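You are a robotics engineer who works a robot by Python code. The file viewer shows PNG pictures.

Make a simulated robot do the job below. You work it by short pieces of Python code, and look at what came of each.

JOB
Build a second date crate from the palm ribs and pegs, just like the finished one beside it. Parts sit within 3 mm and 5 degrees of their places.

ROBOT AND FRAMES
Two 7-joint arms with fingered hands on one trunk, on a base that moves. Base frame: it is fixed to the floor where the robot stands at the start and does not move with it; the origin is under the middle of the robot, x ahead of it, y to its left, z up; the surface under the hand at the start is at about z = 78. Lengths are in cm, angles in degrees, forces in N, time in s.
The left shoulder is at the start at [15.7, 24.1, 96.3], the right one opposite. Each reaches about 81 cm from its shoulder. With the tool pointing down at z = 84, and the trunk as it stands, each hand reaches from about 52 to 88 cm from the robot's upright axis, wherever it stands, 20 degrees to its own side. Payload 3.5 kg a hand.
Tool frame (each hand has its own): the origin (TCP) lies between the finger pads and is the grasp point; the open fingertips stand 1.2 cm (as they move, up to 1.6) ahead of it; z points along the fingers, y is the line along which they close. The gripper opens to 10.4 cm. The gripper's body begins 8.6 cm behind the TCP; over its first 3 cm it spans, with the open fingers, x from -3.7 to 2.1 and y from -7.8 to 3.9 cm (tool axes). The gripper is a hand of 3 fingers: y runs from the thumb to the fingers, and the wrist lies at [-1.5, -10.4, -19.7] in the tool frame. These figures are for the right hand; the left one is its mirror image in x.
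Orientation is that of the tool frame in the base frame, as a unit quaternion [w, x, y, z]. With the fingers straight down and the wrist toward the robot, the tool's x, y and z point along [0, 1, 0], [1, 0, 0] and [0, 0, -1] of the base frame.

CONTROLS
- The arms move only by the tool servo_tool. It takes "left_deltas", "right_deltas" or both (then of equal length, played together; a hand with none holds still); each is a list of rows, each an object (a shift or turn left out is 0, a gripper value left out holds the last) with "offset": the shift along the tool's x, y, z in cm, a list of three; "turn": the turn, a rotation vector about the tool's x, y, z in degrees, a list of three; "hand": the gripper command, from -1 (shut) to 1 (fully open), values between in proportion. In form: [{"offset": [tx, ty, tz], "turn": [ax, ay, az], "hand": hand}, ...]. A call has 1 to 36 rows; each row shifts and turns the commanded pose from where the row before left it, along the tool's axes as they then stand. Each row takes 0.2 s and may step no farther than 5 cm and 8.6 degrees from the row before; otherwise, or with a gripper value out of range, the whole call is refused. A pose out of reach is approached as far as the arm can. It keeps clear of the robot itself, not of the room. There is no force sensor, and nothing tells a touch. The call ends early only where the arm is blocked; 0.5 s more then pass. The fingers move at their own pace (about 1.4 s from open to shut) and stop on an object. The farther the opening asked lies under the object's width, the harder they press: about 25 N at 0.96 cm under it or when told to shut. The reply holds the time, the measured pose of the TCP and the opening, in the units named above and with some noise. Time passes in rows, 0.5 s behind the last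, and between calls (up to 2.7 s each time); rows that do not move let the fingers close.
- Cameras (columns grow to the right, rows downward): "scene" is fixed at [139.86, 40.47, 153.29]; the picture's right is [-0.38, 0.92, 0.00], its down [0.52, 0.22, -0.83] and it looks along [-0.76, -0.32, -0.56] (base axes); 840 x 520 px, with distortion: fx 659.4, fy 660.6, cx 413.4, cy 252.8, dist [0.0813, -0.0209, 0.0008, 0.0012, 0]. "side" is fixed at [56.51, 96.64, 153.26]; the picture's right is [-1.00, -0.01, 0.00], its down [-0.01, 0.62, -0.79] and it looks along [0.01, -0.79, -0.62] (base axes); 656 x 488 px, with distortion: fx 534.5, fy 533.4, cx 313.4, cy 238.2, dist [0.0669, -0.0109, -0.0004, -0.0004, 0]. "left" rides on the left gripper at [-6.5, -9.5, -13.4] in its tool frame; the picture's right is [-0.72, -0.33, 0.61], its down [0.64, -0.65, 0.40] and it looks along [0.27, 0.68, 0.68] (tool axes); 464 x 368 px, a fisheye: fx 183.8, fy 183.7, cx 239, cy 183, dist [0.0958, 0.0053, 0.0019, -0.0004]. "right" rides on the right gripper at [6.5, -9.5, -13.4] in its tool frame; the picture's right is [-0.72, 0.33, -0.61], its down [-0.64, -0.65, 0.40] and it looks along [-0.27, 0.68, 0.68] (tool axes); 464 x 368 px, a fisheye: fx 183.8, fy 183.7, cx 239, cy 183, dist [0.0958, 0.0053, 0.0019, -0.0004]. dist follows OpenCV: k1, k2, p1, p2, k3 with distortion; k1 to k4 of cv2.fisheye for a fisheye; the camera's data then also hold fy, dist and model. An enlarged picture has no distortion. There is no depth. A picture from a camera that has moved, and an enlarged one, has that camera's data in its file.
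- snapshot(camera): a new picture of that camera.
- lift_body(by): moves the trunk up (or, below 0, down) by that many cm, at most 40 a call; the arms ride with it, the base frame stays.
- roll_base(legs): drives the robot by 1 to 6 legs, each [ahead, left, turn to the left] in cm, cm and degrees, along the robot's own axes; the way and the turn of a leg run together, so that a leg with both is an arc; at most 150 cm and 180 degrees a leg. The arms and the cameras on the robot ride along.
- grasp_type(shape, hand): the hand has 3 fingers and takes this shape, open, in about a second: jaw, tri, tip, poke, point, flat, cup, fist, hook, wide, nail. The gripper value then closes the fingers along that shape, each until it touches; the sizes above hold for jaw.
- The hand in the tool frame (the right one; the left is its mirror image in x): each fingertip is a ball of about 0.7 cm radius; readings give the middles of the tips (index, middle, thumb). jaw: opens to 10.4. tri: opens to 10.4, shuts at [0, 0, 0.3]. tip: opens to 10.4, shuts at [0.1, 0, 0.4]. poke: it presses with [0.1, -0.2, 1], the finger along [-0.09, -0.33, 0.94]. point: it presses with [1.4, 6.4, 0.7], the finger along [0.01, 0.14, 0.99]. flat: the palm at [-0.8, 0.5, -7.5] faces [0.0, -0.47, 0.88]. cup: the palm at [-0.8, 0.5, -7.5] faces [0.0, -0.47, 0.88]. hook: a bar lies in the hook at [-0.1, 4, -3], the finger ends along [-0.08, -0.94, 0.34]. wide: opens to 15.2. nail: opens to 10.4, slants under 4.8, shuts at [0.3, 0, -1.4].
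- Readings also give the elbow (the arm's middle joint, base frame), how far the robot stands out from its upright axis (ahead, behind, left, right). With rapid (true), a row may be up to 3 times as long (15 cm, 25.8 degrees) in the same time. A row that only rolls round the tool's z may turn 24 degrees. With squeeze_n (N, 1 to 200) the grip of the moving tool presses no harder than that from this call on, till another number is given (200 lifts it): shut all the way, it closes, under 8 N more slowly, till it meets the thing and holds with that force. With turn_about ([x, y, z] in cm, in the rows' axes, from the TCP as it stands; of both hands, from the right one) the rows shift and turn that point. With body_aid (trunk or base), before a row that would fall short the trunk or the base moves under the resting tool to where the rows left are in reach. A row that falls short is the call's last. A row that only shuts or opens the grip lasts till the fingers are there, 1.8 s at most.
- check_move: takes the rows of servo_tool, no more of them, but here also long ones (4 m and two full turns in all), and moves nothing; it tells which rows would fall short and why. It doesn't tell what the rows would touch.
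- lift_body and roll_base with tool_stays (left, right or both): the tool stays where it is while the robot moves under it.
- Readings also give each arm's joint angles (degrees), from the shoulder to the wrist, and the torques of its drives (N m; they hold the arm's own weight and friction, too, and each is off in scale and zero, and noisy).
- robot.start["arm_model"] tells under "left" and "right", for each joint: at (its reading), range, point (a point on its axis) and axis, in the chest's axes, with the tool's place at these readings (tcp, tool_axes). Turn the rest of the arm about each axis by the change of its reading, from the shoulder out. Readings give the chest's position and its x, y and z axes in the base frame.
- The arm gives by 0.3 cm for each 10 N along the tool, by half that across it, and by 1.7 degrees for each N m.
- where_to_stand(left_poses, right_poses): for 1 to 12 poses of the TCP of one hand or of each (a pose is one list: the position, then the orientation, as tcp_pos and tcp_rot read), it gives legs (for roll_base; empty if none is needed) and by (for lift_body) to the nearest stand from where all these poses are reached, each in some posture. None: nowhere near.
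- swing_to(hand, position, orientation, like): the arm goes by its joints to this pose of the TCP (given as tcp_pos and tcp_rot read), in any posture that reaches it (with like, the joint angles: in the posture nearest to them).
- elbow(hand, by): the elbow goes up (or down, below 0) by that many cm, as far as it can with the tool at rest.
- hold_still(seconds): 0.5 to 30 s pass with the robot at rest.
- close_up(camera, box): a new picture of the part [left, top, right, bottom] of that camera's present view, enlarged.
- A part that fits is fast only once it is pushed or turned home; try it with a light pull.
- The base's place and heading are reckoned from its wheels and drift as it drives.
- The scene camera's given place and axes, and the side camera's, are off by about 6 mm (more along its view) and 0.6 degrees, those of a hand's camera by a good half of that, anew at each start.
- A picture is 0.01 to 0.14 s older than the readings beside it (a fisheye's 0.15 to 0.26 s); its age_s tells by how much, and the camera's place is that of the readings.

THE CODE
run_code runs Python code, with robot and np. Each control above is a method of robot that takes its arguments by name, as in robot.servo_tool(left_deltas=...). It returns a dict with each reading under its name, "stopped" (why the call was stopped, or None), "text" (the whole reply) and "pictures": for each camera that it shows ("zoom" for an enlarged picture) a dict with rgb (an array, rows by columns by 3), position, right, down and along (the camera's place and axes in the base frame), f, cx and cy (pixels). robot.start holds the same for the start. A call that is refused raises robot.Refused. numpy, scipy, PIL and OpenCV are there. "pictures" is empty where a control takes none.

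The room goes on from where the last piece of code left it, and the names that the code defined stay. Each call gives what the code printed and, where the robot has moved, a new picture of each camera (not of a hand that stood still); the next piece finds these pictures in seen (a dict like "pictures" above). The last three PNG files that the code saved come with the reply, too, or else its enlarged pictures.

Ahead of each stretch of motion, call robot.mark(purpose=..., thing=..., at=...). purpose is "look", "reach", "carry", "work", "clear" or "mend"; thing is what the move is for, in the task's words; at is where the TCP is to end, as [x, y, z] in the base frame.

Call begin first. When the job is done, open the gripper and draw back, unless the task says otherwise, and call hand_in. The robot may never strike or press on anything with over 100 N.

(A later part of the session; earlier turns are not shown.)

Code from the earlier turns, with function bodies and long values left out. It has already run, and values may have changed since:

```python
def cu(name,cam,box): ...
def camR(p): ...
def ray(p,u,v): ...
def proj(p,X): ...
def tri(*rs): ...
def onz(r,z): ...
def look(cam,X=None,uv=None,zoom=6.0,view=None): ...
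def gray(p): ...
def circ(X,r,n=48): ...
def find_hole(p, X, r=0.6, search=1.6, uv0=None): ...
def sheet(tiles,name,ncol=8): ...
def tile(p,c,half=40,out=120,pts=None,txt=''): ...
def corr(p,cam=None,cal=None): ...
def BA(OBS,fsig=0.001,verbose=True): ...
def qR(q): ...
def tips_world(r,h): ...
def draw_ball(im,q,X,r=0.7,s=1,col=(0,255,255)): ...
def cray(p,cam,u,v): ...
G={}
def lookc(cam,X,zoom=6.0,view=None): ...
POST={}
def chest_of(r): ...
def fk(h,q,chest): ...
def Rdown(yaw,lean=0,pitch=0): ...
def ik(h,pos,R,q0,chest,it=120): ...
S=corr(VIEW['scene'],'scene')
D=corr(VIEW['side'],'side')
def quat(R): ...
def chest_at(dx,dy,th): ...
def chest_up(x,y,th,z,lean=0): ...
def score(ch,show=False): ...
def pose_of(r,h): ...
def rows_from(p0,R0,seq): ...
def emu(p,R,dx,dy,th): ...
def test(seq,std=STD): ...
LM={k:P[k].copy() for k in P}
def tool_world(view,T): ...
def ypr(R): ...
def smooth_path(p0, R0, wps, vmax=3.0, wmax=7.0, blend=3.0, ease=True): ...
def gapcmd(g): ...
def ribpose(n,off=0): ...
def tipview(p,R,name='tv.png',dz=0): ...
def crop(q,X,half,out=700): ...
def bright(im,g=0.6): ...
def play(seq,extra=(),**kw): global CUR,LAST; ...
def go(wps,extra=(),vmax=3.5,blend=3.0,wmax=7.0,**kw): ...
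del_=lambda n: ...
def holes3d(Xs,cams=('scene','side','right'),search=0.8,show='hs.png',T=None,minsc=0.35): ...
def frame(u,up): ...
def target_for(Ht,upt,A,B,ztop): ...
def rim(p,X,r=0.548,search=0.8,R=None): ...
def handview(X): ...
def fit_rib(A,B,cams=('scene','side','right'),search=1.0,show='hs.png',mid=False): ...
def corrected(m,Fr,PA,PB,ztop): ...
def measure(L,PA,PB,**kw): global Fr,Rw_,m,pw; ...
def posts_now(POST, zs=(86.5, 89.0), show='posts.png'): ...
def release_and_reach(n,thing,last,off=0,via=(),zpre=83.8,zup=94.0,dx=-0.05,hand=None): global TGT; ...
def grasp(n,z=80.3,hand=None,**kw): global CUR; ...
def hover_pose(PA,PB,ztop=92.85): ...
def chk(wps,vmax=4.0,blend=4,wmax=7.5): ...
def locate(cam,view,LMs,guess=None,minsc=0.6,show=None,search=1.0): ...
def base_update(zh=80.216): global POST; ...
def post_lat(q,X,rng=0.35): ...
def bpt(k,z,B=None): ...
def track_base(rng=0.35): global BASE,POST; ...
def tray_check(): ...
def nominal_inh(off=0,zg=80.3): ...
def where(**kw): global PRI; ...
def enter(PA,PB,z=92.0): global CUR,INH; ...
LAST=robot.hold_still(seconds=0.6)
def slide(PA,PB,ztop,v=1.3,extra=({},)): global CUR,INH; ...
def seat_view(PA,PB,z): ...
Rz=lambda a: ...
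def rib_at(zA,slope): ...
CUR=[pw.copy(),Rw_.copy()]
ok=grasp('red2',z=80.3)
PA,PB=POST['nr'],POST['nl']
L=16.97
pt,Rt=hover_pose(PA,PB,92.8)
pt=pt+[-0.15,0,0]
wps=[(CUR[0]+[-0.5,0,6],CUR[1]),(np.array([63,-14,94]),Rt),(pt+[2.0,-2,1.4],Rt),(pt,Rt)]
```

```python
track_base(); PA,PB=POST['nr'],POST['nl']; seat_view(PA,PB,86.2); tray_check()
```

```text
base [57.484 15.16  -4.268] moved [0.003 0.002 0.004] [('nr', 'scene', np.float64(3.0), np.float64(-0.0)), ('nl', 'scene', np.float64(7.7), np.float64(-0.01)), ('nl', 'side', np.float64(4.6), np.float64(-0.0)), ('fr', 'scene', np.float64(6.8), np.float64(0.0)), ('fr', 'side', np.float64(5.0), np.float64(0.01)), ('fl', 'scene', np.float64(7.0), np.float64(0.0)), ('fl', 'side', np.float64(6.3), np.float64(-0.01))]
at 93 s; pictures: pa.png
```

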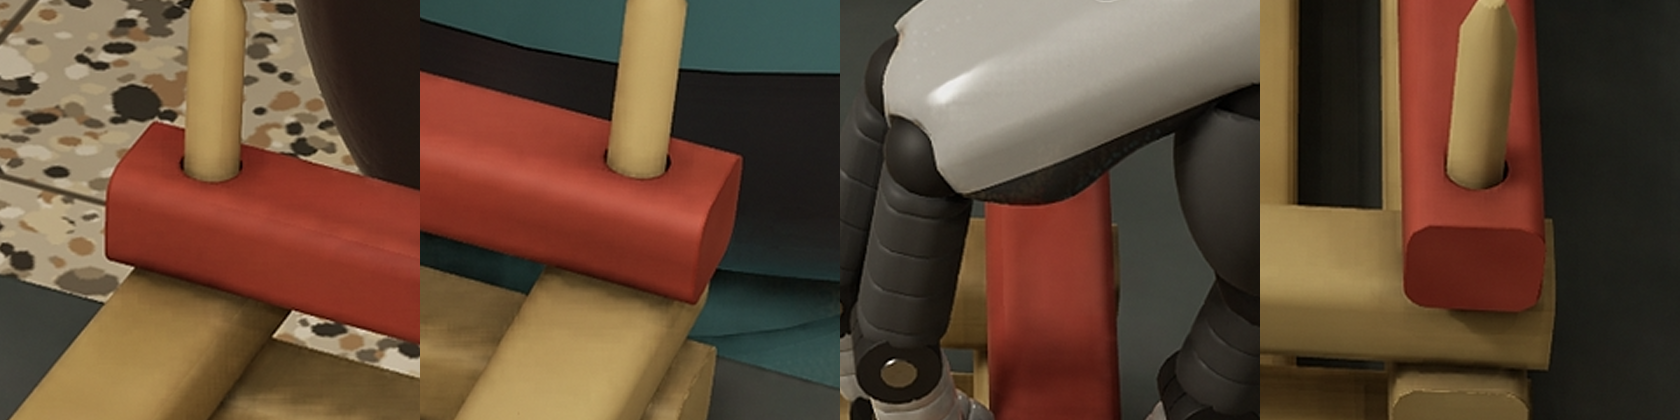

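```python
release_and_reach('g1','green palm rib','second red palm rib',via=[(np.array([49,2,94.5]),Rdown(-4))],zup=94.3,dx=-0.03,zpre=83.5)
pw,Rw_=where()
```

```text
t 94.1 rows 1 stopped None gap 3.08 tips [[0.65, 2.39, 0.44], [-1.13, 2.31, 0.34], [0.01, -2.37, 0.23]] q [140.1, 19.1, -91.6, 132.9, 81.9, -97.6, 122.0] tau [6.62, 1.11, 3.79, -2.56, -0.39, -0.32, 0.1]
t 98.4 rows 19 stopped None gap 3.16 tips [[0.65, 2.39, 0.44], [-1.13, 2.31, 0.34], [-0.04, -2.51, 0.3]] q [132.8, 101.4, -94.0, 114.8, 79.4, -71.2, 22.3] tau [2.5, -5.37, 4.98, 0.45, 0.08, 0.76, 0.1]
right 3 holes; cam shift/rot [ 0.09  -0.408  0.237 -0.019 -0.131  0.049] sd [0.022 0.028 0.021] rms px 0.23
world [ 52.565 -29.072  83.523] [-3.112  0.102 -0.43 ] | cmd [ 52.42  -29.155  83.5  ] [-2.908 -0.     0.   ] | reading [ 52.59 -29.06  83.25] [-2.917  0.071 -0.407]
at 98 s; pictures: scene, right, side, 872_zoom.png, 873_zoom.png, 874_zoom.png
```

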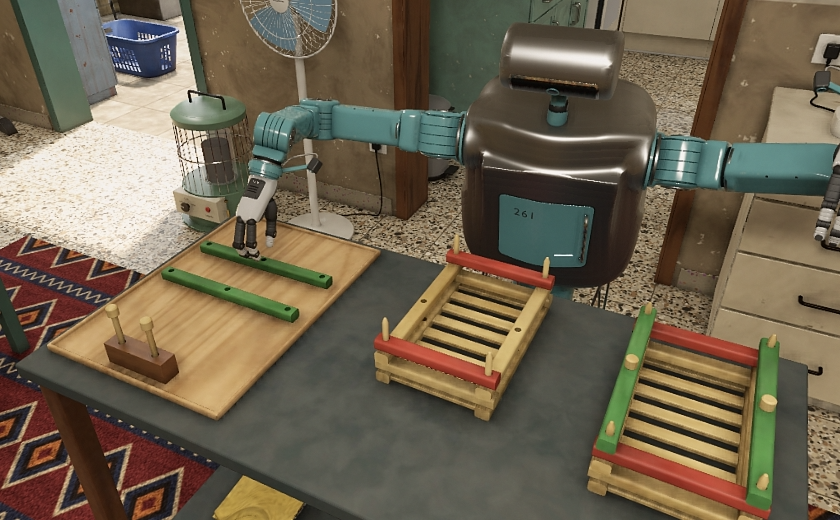

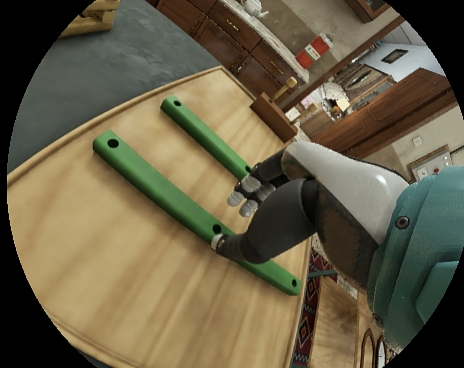

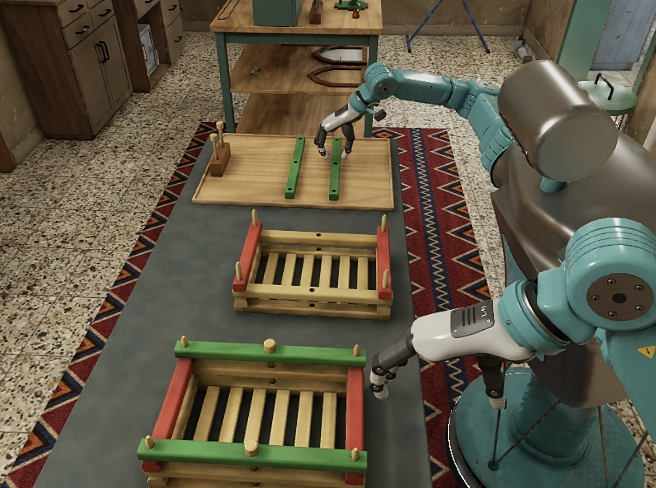

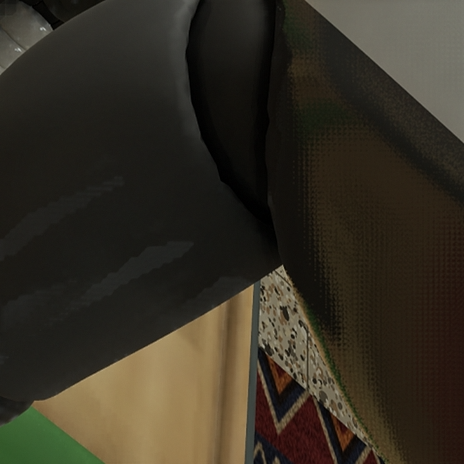

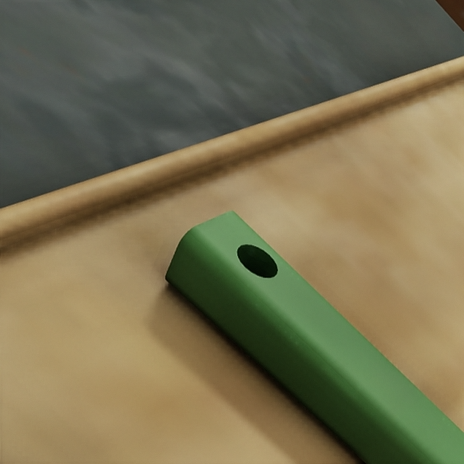

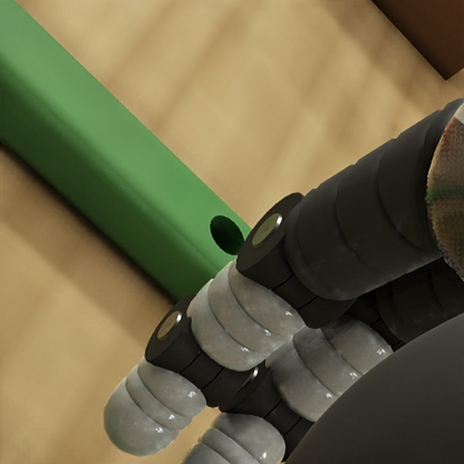

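```python
ok=grasp('g1',z=80.28)
INH=nominal_inh(0,80.28); PA,PB=POST['fl'],POST['nl']; L=26.945
pt,Rt=hover_pose(PA,PB,93.3); pt=pt+[-0.15,0,0]; print(pt,ypr(Rt))
wps=[(CUR[0]+[0,0,6],CUR[1]),(np.array([56,-15,94.8]),Rdown(25)),(pt+[0,-2,1.5],Rt),(pt,Rt)]
if ok and chk(wps):
    robot.mark(purpose='carry',thing='green palm rib',at=[round(pt[0],1),round(pt[1],1),87.7])
    go(wps,vmax=4,blend=3.5,wmax=7.0,extra=[{}])
```

```text
t 101.0 rows 6 stopped None gap 1.69 tips [[0.69, 1.56, 0.52], [-1.14, 1.59, 0.41], [-0.01, -1.77, 0.3]] q [129.4, 102.7, -97.1, 115.5, 77.3, -65.4, 22.3] tau [2.63, -4.03, 4.74, 0.55, 0.07, 0.84, 0.11]
[57.969 23.656 92.76 ] [86.419  0.444 -0.206]
every row is in reach
t 105.1 rows 19 stopped None gap 1.72 tips [[0.55, 1.53, 0.42], [-1.14, 1.59, 0.41], [0.13, -1.9, 0.3]] q [127.4, 18.3, -81.9, 76.6, 114.3, -70.8, -21.5] tau [9.82, 0.65, 4.82, -0.73, 0.35, 1.06, 0.13]
at 105 s; pictures: scene, right, side
```

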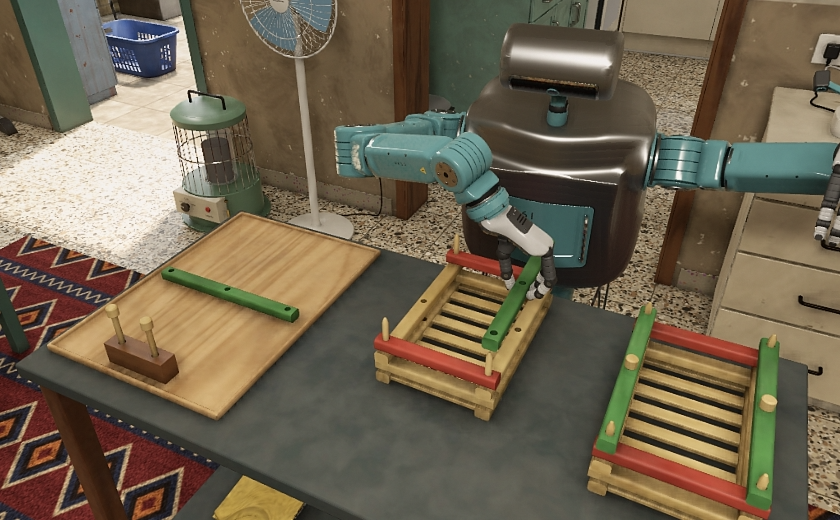

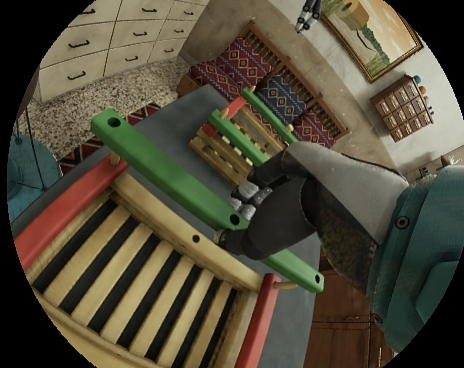

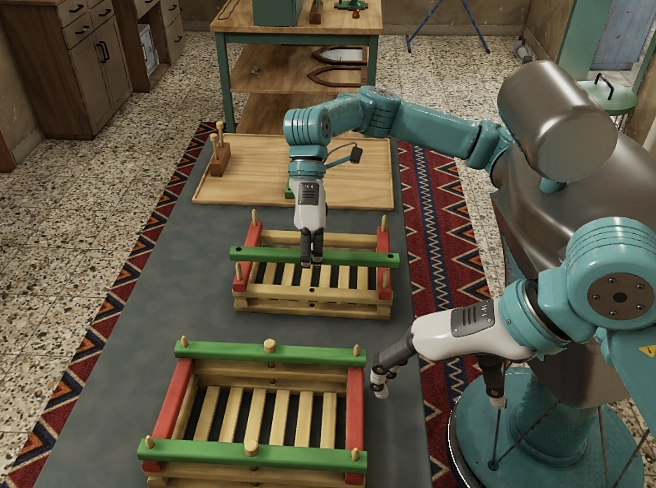

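```python
measure(L,PA,PB,search=1.3,mid=True)
```

```text
right 1 holes; cam shift/rot [ 0.455  0.126  0.236 -0.012 -0.099  0.029] sd [0.051 0.059 0.124] rms px 0.02
world [57.793 23.607 92.598] [86.594 -0.042  0.022] | cmd [57.969 23.656 92.76 ] [86.419  0.444 -0.206] | reading [57.64 23.61 92.43] [86.792  0.003  0.115]
views [(-1, 'scene'), (-1, 'side'), (-1, 'right'), (0, 'scene'), (0, 'right'), (1, 'side'), (1, 'right')] rms 0.22 handcam off [-0.118 -0.069 -0.052] bias [0.12 0.05 0.06 0.11 0.28 0.07 0.16]
 A [71.045 22.871 93.498] B [44.13  23.965 92.878] slope -1.32 roll 0.80 sd [0.002 0.002 0.002 0.195 0.012 0.006]
err A [-0.504  0.252  3.348] err B [-0.551 -0.659  2.728] in hand [ 0.194 -0.202 -0.591] [ 0.292 -1.511 -1.761]
at 105 s; pictures: hs.png
```

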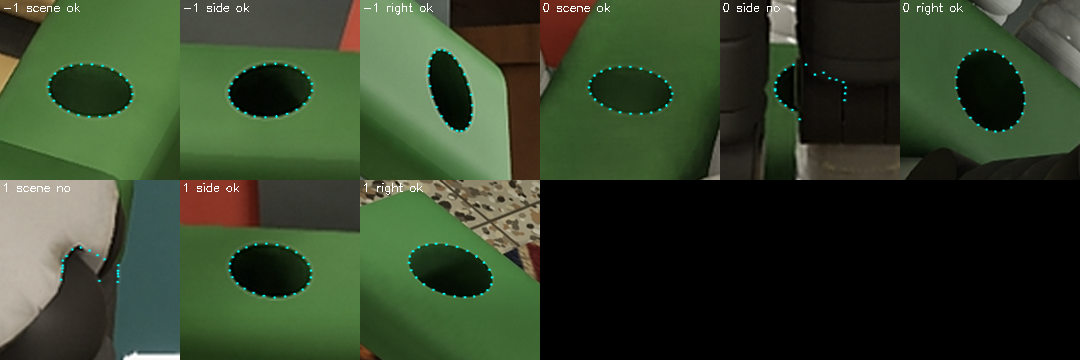

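```python
enter(PA,PB,z=92.35)
```

```text
t 106.0 rows 4 stopped None gap 1.72 tips [[0.55, 1.53, 0.42], [-1.14, 1.59, 0.41], [0.13, -1.9, 0.3]] q [126.0, 18.5, -82.0, 76.3, 113.7, -69.0, -20.2] tau [9.73, 0.67, 4.66, -0.41, 0.36, 1.07, 0.13]
at 106 s; pictures: scene, right, side
```

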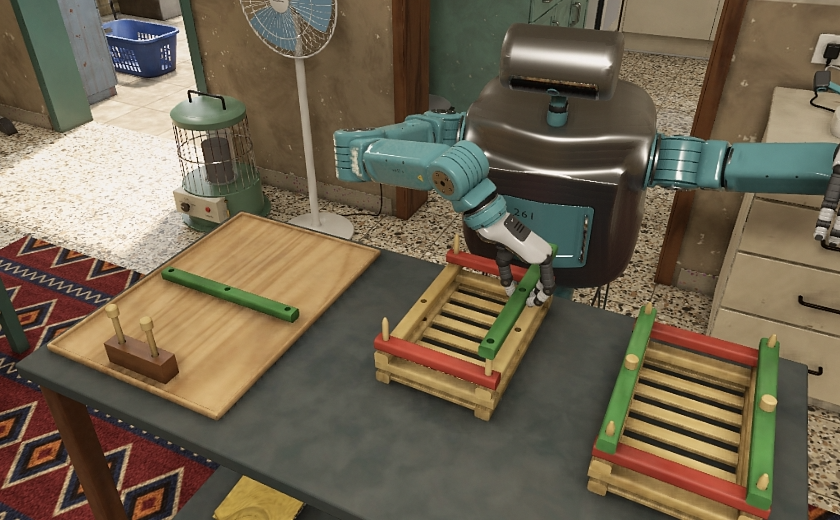

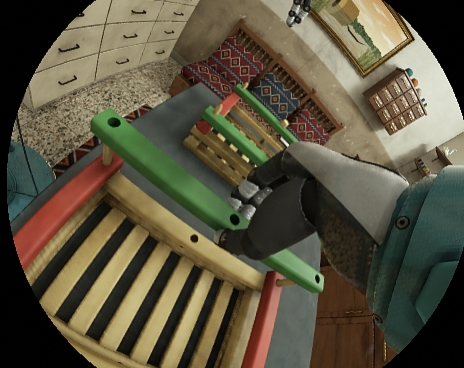

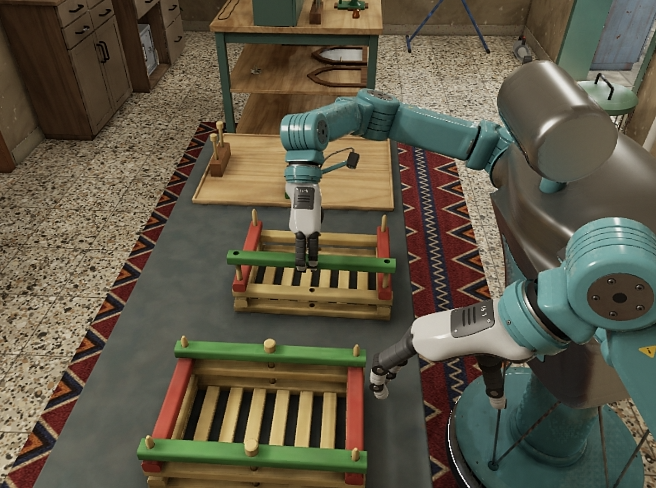

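```python
measure(L,PA,PB,mid=True)
```

```text
right 1 holes; cam shift/rot [ 0.376  0.278  0.23  -0.008 -0.092  0.031] sd [0.047 0.06  0.123] rms px 0.02
world [58.416 23.902 91.723] [84.558  1.219  0.972] | cmd [58.314 23.813 91.758] [84.664  0.853  1.279] | reading [58.31 23.94 91.56] [84.727  1.203  1.206]
views [(-1, 'scene'), (-1, 'side'), (-1, 'right'), (0, 'scene'), (0, 'right'), (1, 'side'), (1, 'right')] rms 0.22 handcam off [-0.107 -0.117 -0.007] bias [0.14 0.06 0.06 0.13 0.23 0.07 0.16]
 A [71.658 22.628 92.413] B [44.792 24.682 92.297] slope -0.25 roll -0.37 sd [0.002 0.002 0.002 0.197 0.016 0.006]
err A [0.109 0.009 2.263] err B [0.112 0.058 2.147] in hand [ 0.178 -0.251 -0.634] [ 0.014  0.03  -0.009]
at 106 s; pictures: hs.png
```

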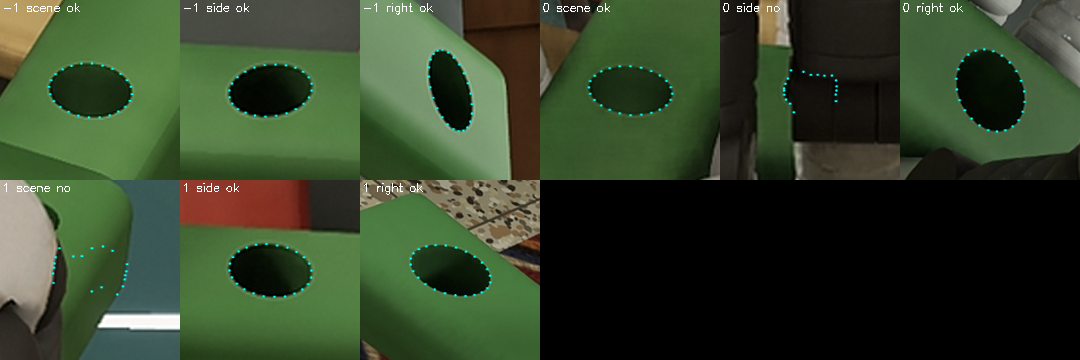

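```python
slide(PA,PB,88.23)
```

```text
t 107.9 rows 9 stopped None gap 1.75 tips [[0.55, 1.53, 0.42], [-1.14, 1.59, 0.41], [0.13, -1.9, 0.3]] q [121.6, 19.9, -84.2, 79.7, 111.1, -64.9, -20.3] tau [10.03, 0.45, 4.94, -0.21, 0.32, 0.82, 0.14]
at 108 s; pictures: scene, right, side
```

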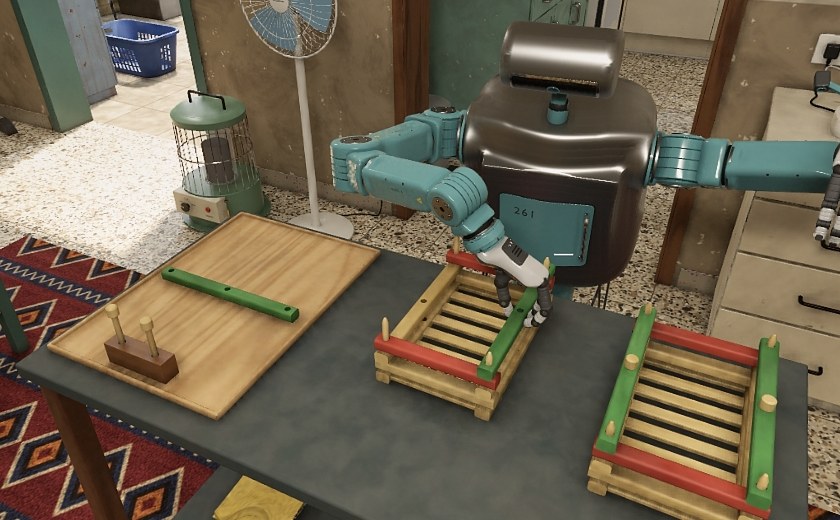

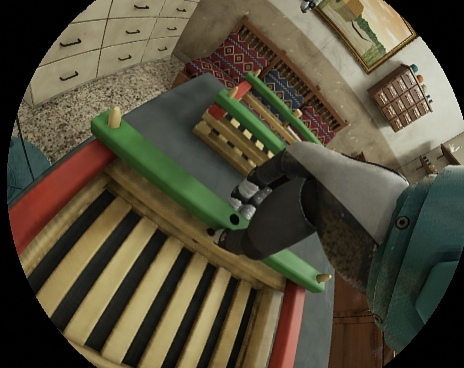

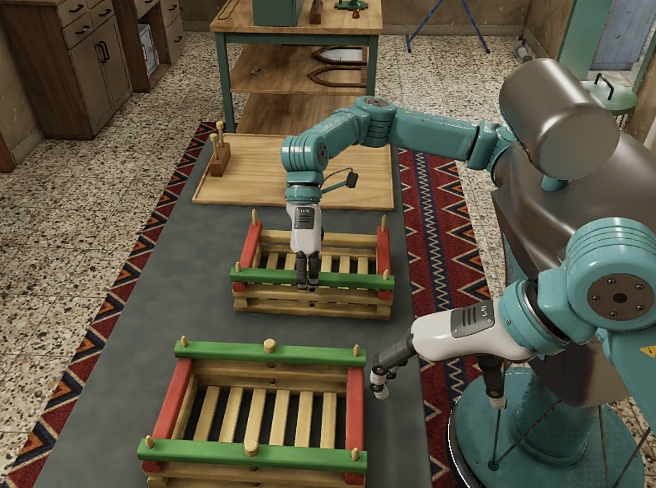

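```python
LM.pop('hole_l',None); track_base(); seat_view(POST['fl'],POST['nl'],88.2)
H=holes3d([bpt('hole_l',88.2)],cams=('scene','side'),show=None); print(bpt('hole_l',88.2))
```

```text
base [57.479 15.156 -4.269] moved [-0.005 -0.004 -0.001] [('nr', 'scene', np.float64(3.0), np.float64(-0.0)), ('nr', 'side', np.float64(3.2), np.float64(0.0)), ('nl', 'scene', np.float64(6.0), np.float64(-0.0)), ('nl', 'side', np.float64(3.7), np.float64(0.0)), ('fr', 'scene', np.float64(7.3), np.float64(0.01)), ('fr', 'side', np.float64(4.9), np.float64(0.0)), ('fl', 'scene', np.float64(7.9), np.float64(-0.0)), ('fl', 'side', np.float64(4.8), np.float64(-0.01))]
hole [58.089 23.614 88.2  ] single ['scene']
[58.111 23.617 88.2  ]
at 108 s; pictures: pa.png
```

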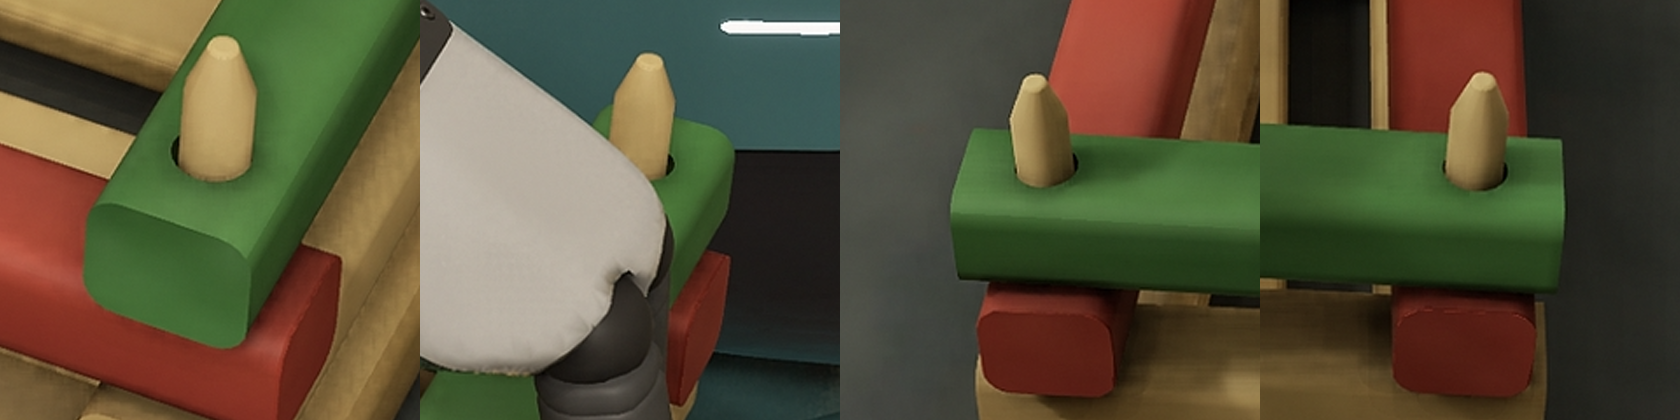

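```python
release_and_reach('g2','second green palm rib','green palm rib',via=[(np.array([60,0,94.5]),Rdown(40))],zup=94,dx=-0.03,zpre=83.5)
pw,Rw_=where()
```

```text
t 109.3 rows 1 stopped None gap 3.01 tips [[0.72, 2.47, 0.55], [-1.09, 2.35, 0.34], [-0.03, -2.46, 0.29]] q [121.6, 19.9, -84.1, 79.7, 111.1, -64.9, -20.3] tau [9.67, -0.08, 4.68, -0.42, 0.39, 0.83, 0.08]
t 113.5 rows 20 stopped None gap 3.0 tips [[0.64, 2.32, 0.44], [-1.09, 2.35, 0.34], [-0.03, -2.46, 0.29]] q [128.2, 81.5, -95.2, 90.3, 80.9, -65.3, 19.1] tau [5.12, -4.4, 4.81, 0.09, 0.06, 1.01, 0.07]
right 2 holes; cam shift/rot [ 0.096 -0.338  0.483  0.001 -0.087 -0.018] sd [0.023 0.034 0.02 ] rms px 0.05
world [ 63.21  -29.853  83.707] [-3.853  0.035  0.401] | cmd [ 63.168 -29.903  83.5  ] [-3.964 -0.    -0.   ] | reading [ 63.34 -29.8   83.4 ] [-3.888  0.095  0.402]
at 114 s; pictures: scene, right, side, 924_zoom.png, 925_zoom.png, 926_zoom.png
```

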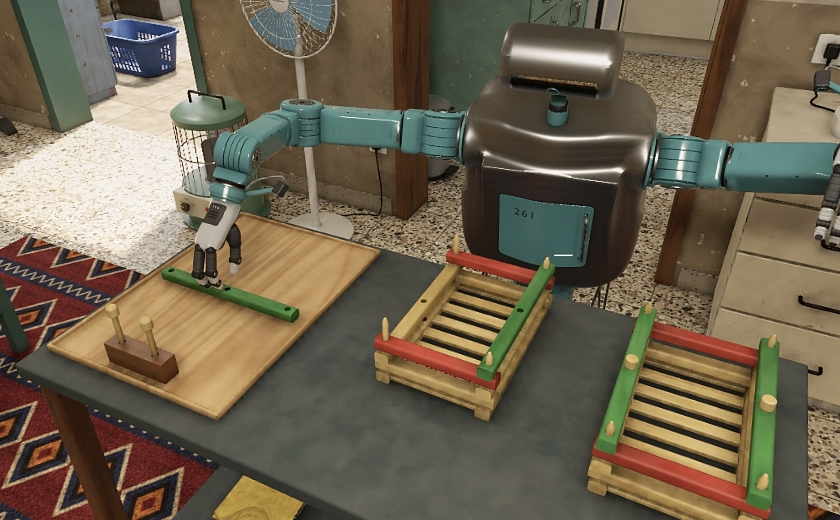

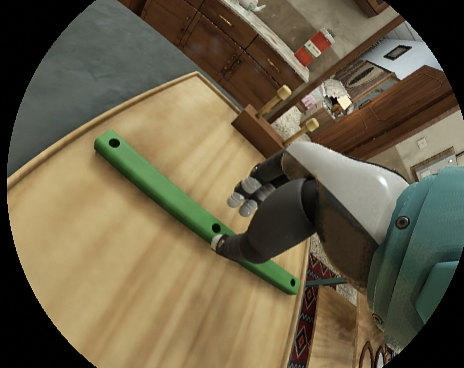

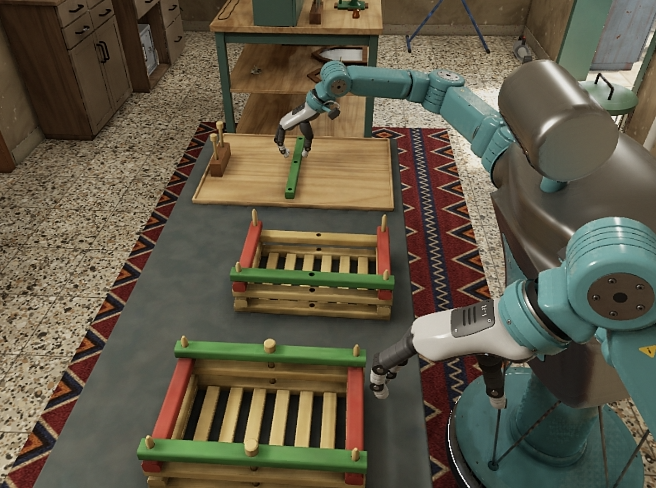

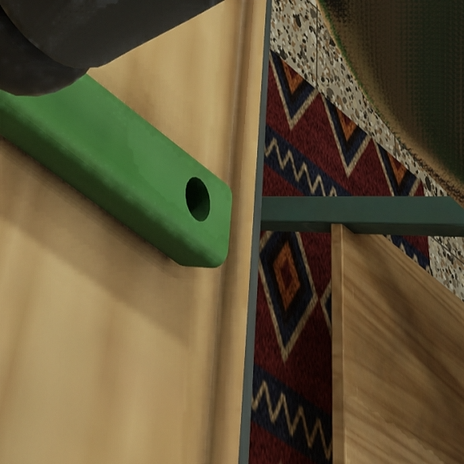

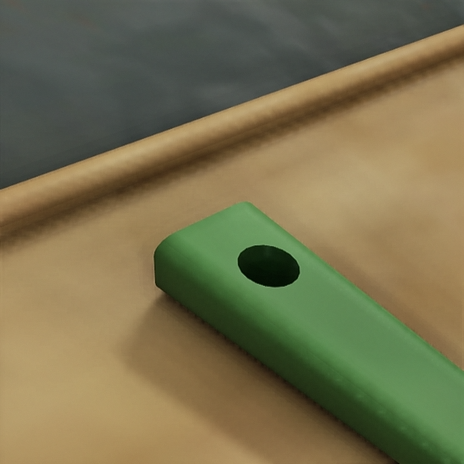

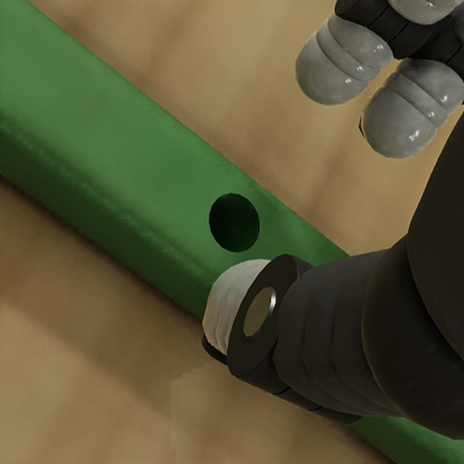

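```python
prev=INH
ok=grasp('g2',z=80.3)
INH=(np.array([0.05,-0.12,-0.55]),prev[1]); PA,PB=POST['fr'],POST['nr']; L=26.945
pt,Rt=hover_pose(PA,PB,93.3); print(pt,ypr(Rt))
wps=[(CUR[0]+[0,0,6],CUR[1]),(np.array([61,-19,94.8]),Rdown(25)),(pt+[0,-2,1.5],Rt),(pt,Rt)]
if ok and chk(wps):
    robot.mark(purpose='carry',thing='second green palm rib',at=[round(pt[0],1),round(pt[1],1),87.7])
    go(wps,vmax=4,blend=3.5,wmax=7.0,extra=[{}])
```

```text
t 115.8 rows 6 stopped None gap 1.82 tips [[0.66, 1.6, 0.33], [-1.12, 1.64, 0.45], [0.0, -1.73, 0.23]] q [123.9, 83.0, -96.7, 92.0, 79.5, -59.3, 20.6] tau [4.76, -2.48, 4.73, 0.43, -0.04, 1.0, 0.14]
[56.896  6.818 92.751] [84.654  0.863  1.248]
every row is in reach
t 119.9 rows 18 stopped None gap 1.82 tips [[0.66, 1.49, 0.37], [-1.04, 1.64, 0.24], [0.0, -1.73, 0.23]] q [130.6, 46.3, -86.3, 92.1, 123.8, -74.1, -31.5] tau [8.33, -1.13, 5.06, -1.03, 0.51, 0.87, 0.14]
at 120 s; pictures: scene, right, side
```

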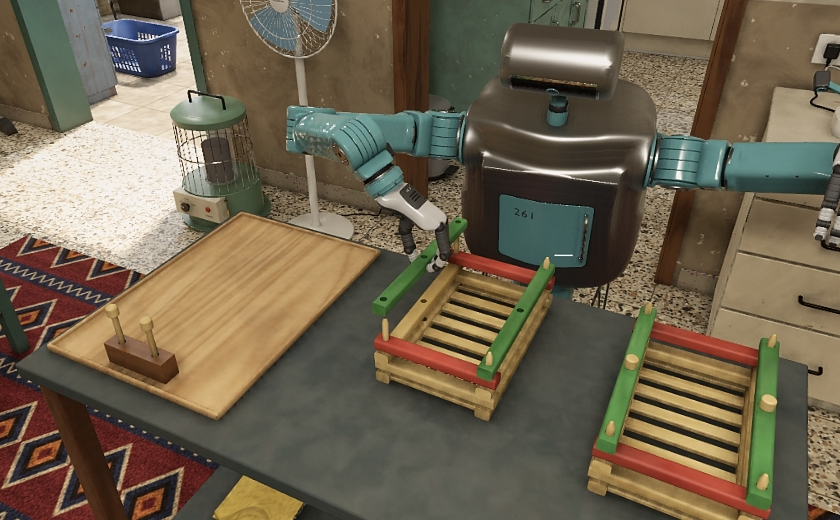

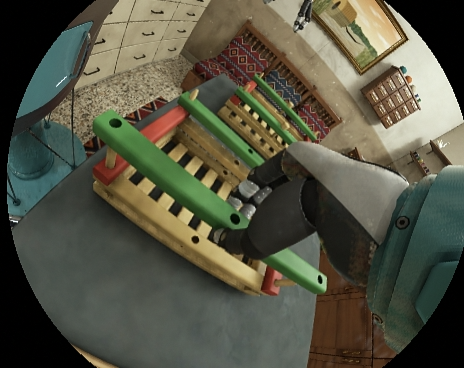

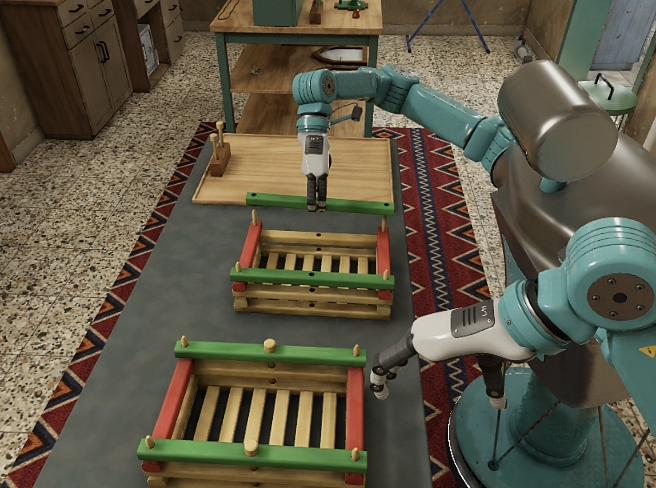

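```python
track_base(); PA,PB=POST['fr'],POST['nr']
measure(L,PA,PB,search=1.3,mid=True)
```

```text
base [57.485 15.171 -4.307] moved [ 0.006  0.015 -0.038] [('nr', 'scene', np.float64(1.1), np.float64(0.01)), ('nr', 'side', np.float64(2.8), np.float64(-0.0)), ('nl', 'scene', np.float64(6.0), np.float64(-0.02)), ('nl', 'side', np.float64(4.5), np.float64(0.0)), ('fr', 'scene', np.float64(6.9), np.float64(0.0)), ('fr', 'side', np.float64(3.7), np.float64(0.0)), ('fl', 'scene', np.float64(7.3), np.float64(-0.0)), ('fl', 'side', np.float64(4.9), np.float64(-0.0))]
right 0 holes; cam shift/rot [ 0.318  0.014  0.166 -0.03  -0.08   0.03 ] sd [0.1 0.1 0.1] rms px None
world [56.841  6.514 92.46 ] [84.758  0.667  0.91 ] | cmd [56.896  6.818 92.751] [84.654  0.863  1.248] | reading [56.74  6.72 92.22] [84.842  0.848  0.994]
views [(-1, 'scene'), (-1, 'side'), (-1, 'right'), (0, 'scene'), (0, 'right'), (1, 'scene'), (1, 'side'), (1, 'right')] rms 0.26 handcam off [-0.087  0.154  0.004] bias [ 0.12 -0.    0.07  0.13  0.23  0.06  0.06  0.09]
 A [70.066  5.418 93.589] B [43.236  7.762 92.749] slope -1.78 roll 0.43 sd [0.002 0.002 0.002 0.195 0.016 0.007]
err A [-0.216 -0.28   3.439] err B [-0.178  0.041  2.599] in hand [ 0.208  0.066 -0.704] [ 0.235 -1.444  0.821]
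at 120 s; pictures: hs.png
```

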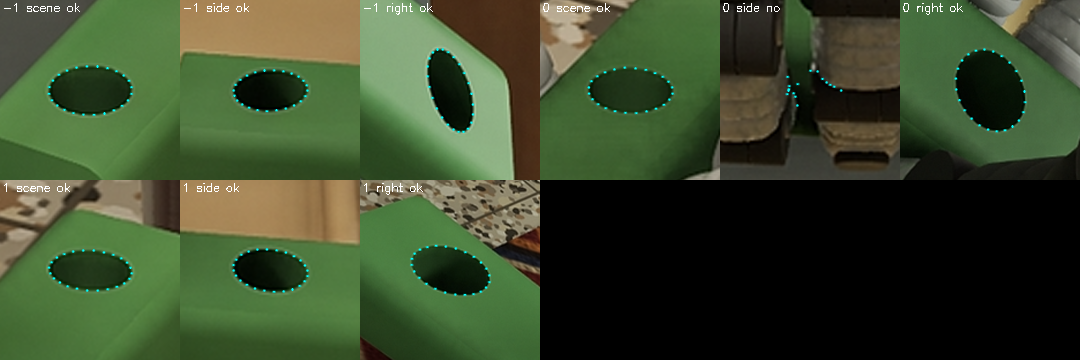

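```python
enter(PA,PB,z=92.35)
```

```text
t 120.8 rows 4 stopped None gap 1.82 tips [[0.66, 1.49, 0.37], [-1.04, 1.64, 0.24], [0.0, -1.73, 0.23]] q [128.9, 45.6, -86.1, 90.3, 125.0, -74.6, -32.8] tau [8.47, -1.19, 4.94, -0.79, 0.49, 0.88, 0.13]
at 121 s; pictures: scene, right, side
```

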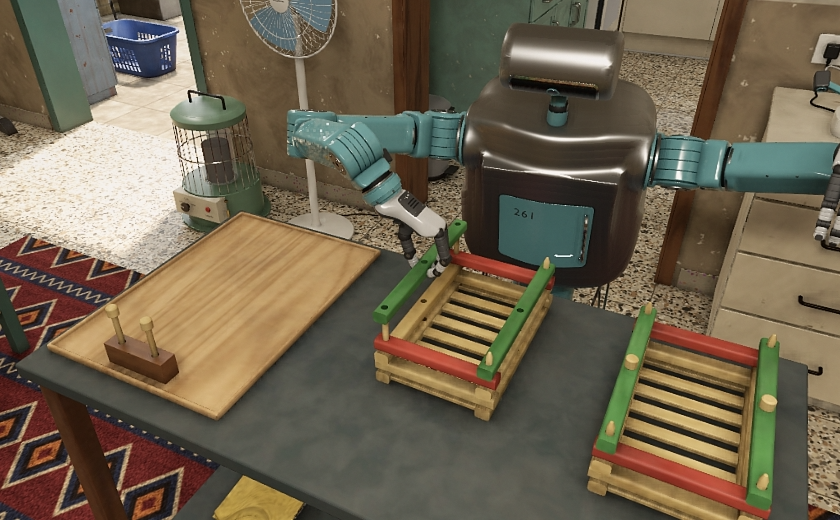

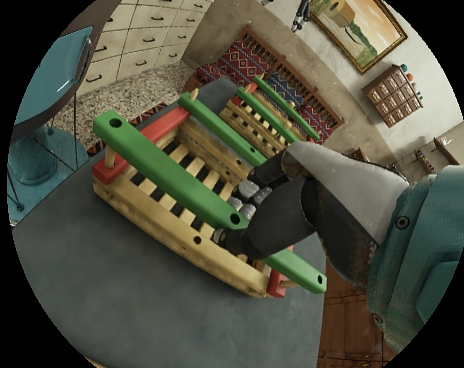

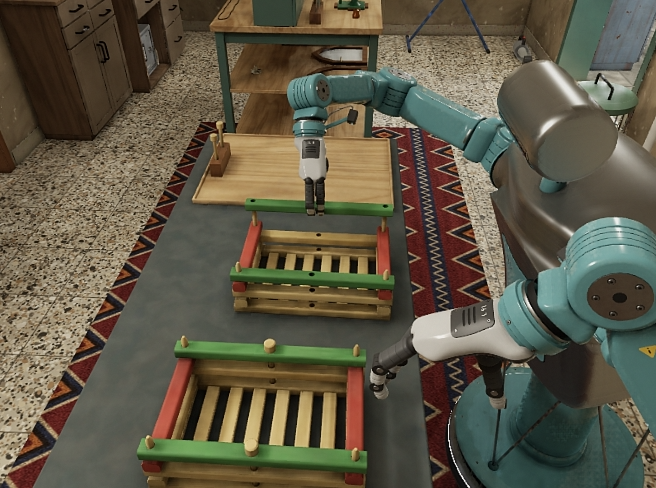

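```python
measure(L,PA,PB,mid=True)
```

```text
right 1 holes; cam shift/rot [ 0.329  0.133  0.194 -0.013 -0.084  0.032] sd [0.04  0.053 0.103] rms px 0.01
world [56.962  6.943 91.696] [85.441  1.421  2.839] | cmd [57.017  6.643 91.635] [85.444  1.223  2.665] | reading [56.91  6.85 91.53] [85.529  1.495  3.038]
views [(-1, 'scene'), (-1, 'side'), (-1, 'right'), (0, 'scene'), (0, 'right'), (1, 'scene'), (1, 'side'), (1, 'right')] rms 0.31 handcam off [ 0.004 -0.129 -0.042] bias [0.12 0.04 0.05 0.12 0.24 0.09 0.06 0.2 ]
 A [70.314  5.697 92.308] B [43.448  7.764 92.397] slope 0.19 roll -0.11 sd [0.003 0.002 0.002 0.2   0.016 0.006]
err A [ 0.032 -0.001  2.158] err B [0.035 0.043 2.247] in hand [ 0.098 -0.204 -0.657] [ 0.067 -0.001  0.092]
at 121 s; pictures: hs.png
```

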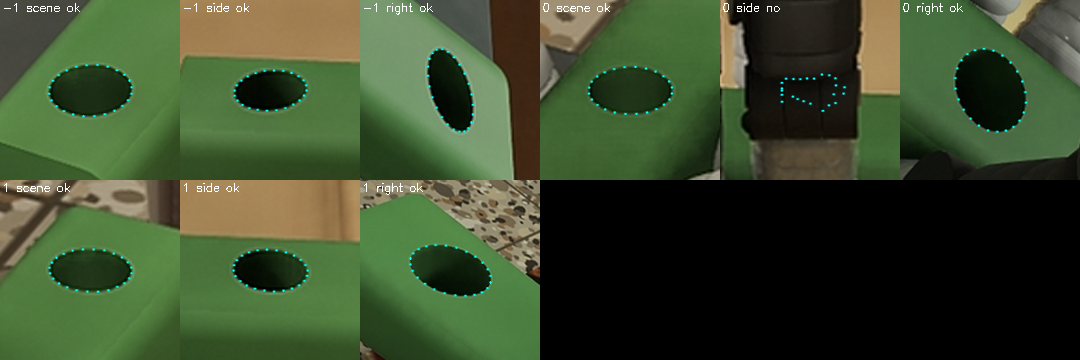

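```python
slide(PA,PB,88.23)
```

```text
t 122.8 rows 9 stopped None gap 1.76 tips [[0.66, 1.49, 0.37], [-1.16, 1.57, 0.42], [0.0, -1.73, 0.23]] q [124.1, 47.3, -86.7, 93.8, 121.9, -70.4, -33.7] tau [8.36, -0.48, 4.71, -0.5, 0.48, 0.86, 0.09]
at 123 s; pictures: scene, right, side
```

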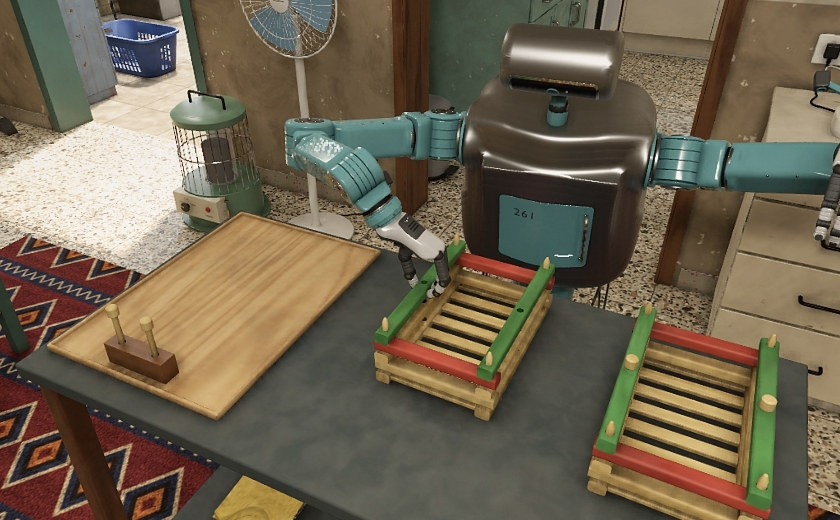

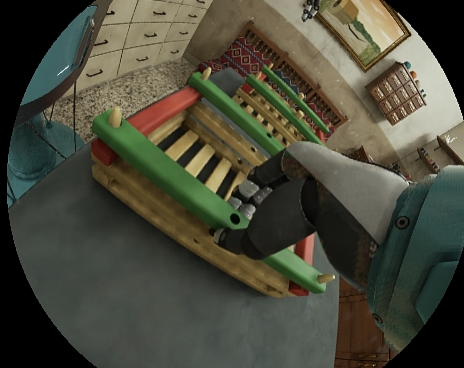

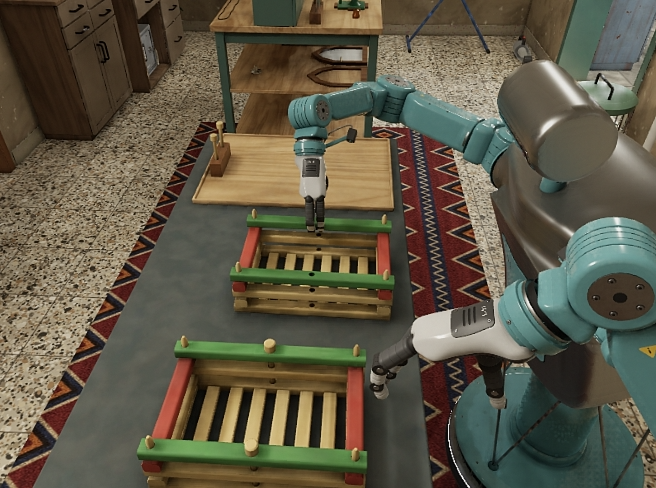

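```python
LM.pop('hole_r',None); track_base(); seat_view(POST['fr'],POST['nr'],88.2)
H=holes3d([bpt('hole_r',88.2),bpt('hole_l',88.2)],cams=('scene','side'),show=None); print(bpt('hole_r',88.2),bpt('hole_l',88.2))
PEG={'p1':np.array([83.41,-34.807,89.83]),'p2':np.array([83.882,-27.837,89.82])}
t=[crop(lookc(c,X),X+[0,0,-1],70,350)['rgb'] for c in('scene','side') for X in(PEG['p1'],G['Mpeg_r'],G['Mpeg_l'])]
sheet(t,'pb.png',3)
CH1=chest_of(LAST); print(LAST['robot x, y, heading'],LAST['chest position'])
def chest_rel(dx,dy,th):
    c0=np.r_[LAST['robot x, y, heading'][:2],0]; return c0+[dx,dy,0]+Rz(th)@(CH1[0]-c0),Rz(th)@CH1[1]
PS={'p1':([83.4,-34.8,89.3],-20),'p1up':([83.4,-34.8,94.5],-20),'p2up':([83.9,-27.8,94.5],-15),'hlH':([58.1,23.6,101],60),'hl':([58.1,23.6,89],60),'hrH':([56.8,6.7,101],40),'hr':([56.8,6.7,89],40)}
print(list(PS))
for th in(0,5):
 for dx,dy in((3,-5),(4,-7),(5,-8),(4,-10),(6,-6),(6,-10)):
    out=[]
    for k,(p,y) in PS.items():
        q,e,mg,pts=ik('right',np.array(p),Rdown(y),[120,35,-80,60,80,-70,0],chest_rel(dx,dy,th),it=50); out.append(round(mg if e<0.1 else -e,1))
    print(th,dx,dy,out)
```

```text
base [57.481 15.158 -4.266] moved [-0.004 -0.013  0.041] [('nr', 'scene', np.float64(4.1), np.float64(-0.0)), ('nr', 'side', np.float64(3.3), np.float64(0.0)), ('nl', 'scene', np.float64(6.0), np.float64(-0.0)), ('nl', 'side', np.float64(4.1), np.float64(-0.01)), ('fr', 'scene', np.float64(6.5), np.float64(0.01)), ('fr', 'side', np.float64(3.6), np.float64(0.01)), ('fl', 'scene', np.float64(7.5), np.float64(0.0)), ('fl', 'side', np.float64(4.8), np.float64(-0.0))]
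hole [56.875  6.735 88.2  ] single ['scene']
hole [58.103 23.605 88.209] [0.005, 0.005] ['scene', 'side']
[56.85   6.696 88.2  ] [58.113 23.619 88.2  ]
[-1.65, 16.91, 4.6] [12.15, 18.13, 97.1]
['p1', 'p1up', 'p2up', 'hlH', 'hl', 'hrH', 'hr']
0 3 -5 [np.float64(-1.2), np.float64(-2.3), np.float64(-0.9), np.float64(31.0), np.float64(36.5), np.float64(27.1), np.float64(25.1)]
0 4 -7 [np.float64(19.0), np.float64(-1.0), np.float64(20.8), np.float64(27.9), np.float64(33.3), np.float64(27.2), np.float64(24.4)]
0 5 -8 [np.float64(35.1), np.float64(15.3), np.float64(34.9), np.float64(26.6), np.float64(31.8), np.float64(27.0), np.float64(23.2)]
0 4 -10 [np.float64(32.4), np.float64(-0.1), np.float64(29.9), np.float64(22.3), np.float64(27.7), np.float64(27.6), np.float64(27.2)]
0 6 -6 [np.float64(36.8), np.float64(20.6), np.float64(35.5), np.float64(30.8), np.float64(35.7), np.float64(26.4), np.float64(19.5)]
0 6 -10 [np.float64(39.0), np.float64(35.4), np.float64(33.8), np.float64(23.4), np.float64(28.3), np.float64(27.0), np.float64(23.1)]
5 3 -5 [np.float64(-0.3), np.float64(-1.4), np.float64(17.1), np.float64(31.8), np.float64(41.5), np.float64(25.0), np.float64(20.0)]
5 4 -7 [np.float64(34.0), np.float64(9.3), np.float64(35.5), np.float64(32.1), np.float64(41.5), np.float64(25.1), np.float64(19.2)]
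5 5 -8 [np.float64(39.6), np.float64(32.7), np.float64(33.5), np.float64(32.2), np.float64(40.0), np.float64(24.9), np.float64(17.9)]
5 4 -10 [np.float64(39.7), np.float64(30.7), np.float64(34.1), np.float64(30.8), np.float64(36.1), np.float64(25.7), np.float64(21.7)]
5 6 -6 [np.float64(39.6), np.float64(33.8), np.float64(33.1), np.float64(31.6), np.float64(40.5), np.float64(24.2), np.float64(14.5)]
5 6 -10 [np.float64(37.4), np.float64(32.8), np.float64(31.5), np.float64(31.5), np.float64(36.5), np.float64(25.0), np.float64(17.8)]
at 123 s; pictures: pa.png, pb.png
```

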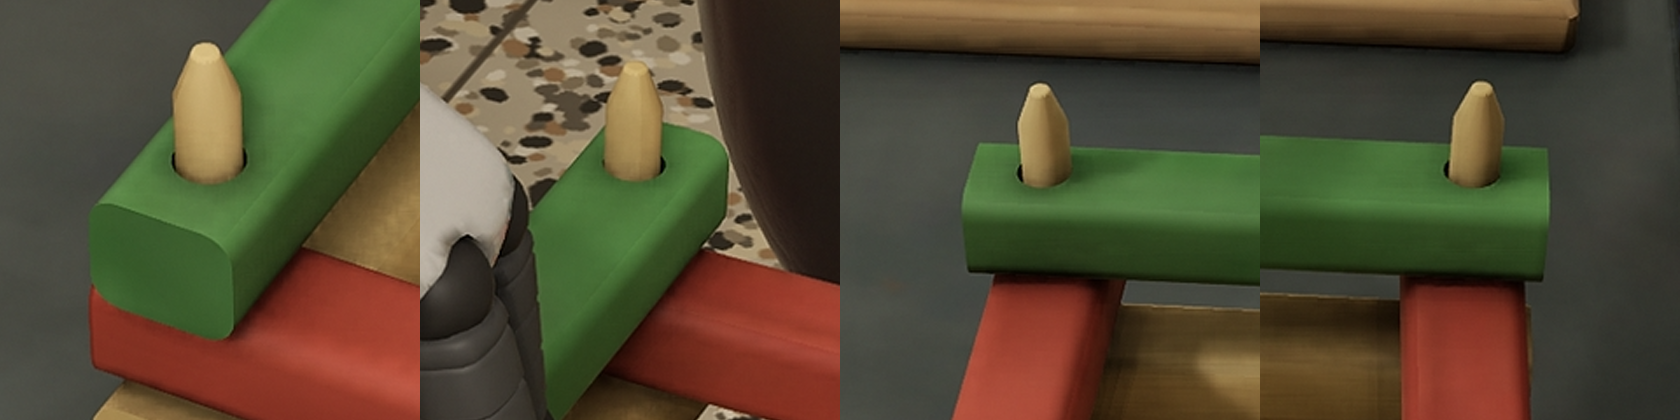

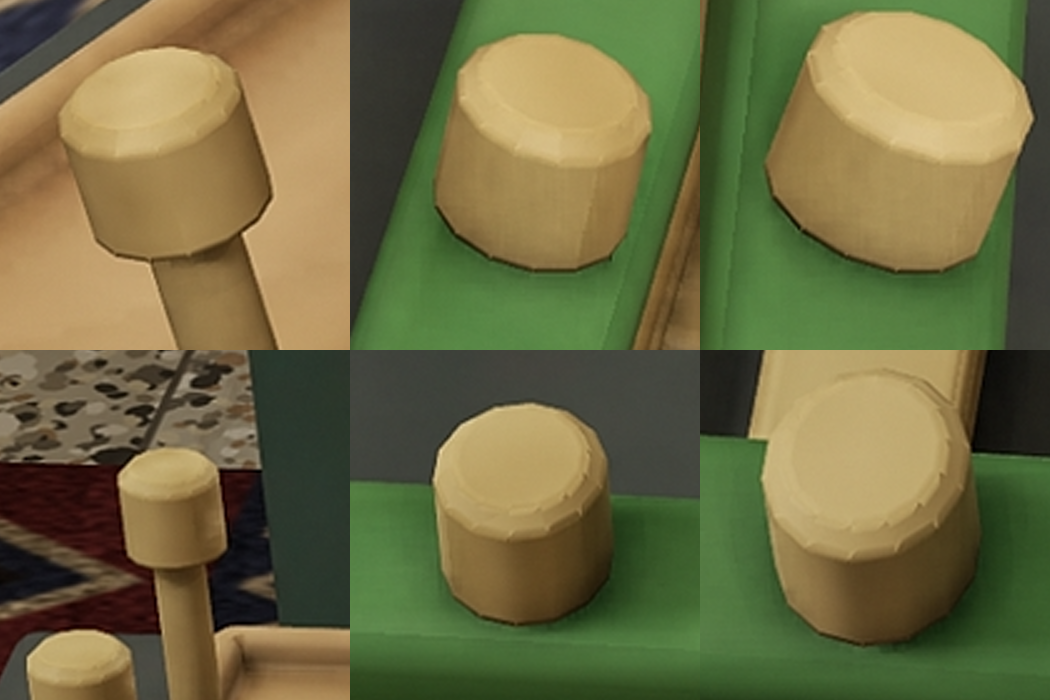

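```python
for a_,b_ in(((497,205),(489,243)),((495,248),(497,283))): print('door handle at start',*tri(ray(S,*a_),ray(D,*b_)))
print('chest outline at start',[onz(ray(D,*u),z) for u,z in(((484,215),85),((487,255),76),((492,290),70))])
Sn=corr(seen['scene'],'scene')
tiles=[]
def top_center(q,X,r=0.9):
    pass
for k,X in list(PEG.items())+[('mr',G['Mpeg_r']),('ml',G['Mpeg_l'])]:
    X=np.r_[X[:2],89.81]
    for cam in('scene','side'):
        q=lookc(cam,X); pts=np.vstack([proj(q,circ(X-[0,0,0.2],0.9,20)),proj(q,circ(X-[0,0,1.6],0.9,20)),proj(q,X)])
        tiles.append(tile(q,proj(q,X-[0,0,0.8])[0],half=60,out=300,pts=pts,txt=k))
sheet(tiles,'pb.png',4)
```

```text
door handle at start [21.654  9.295 84.743] [0.487, 0.487]
door handle at start [17.357  8.205 71.76 ] [0.127, 0.127]
chest outline at start [array([20.811,  0.543, 85.   ]), array([19.128,  3.404, 76.   ]), array([18.115,  8.441, 70.   ])]
at 123 s; pictures: pb.png
```

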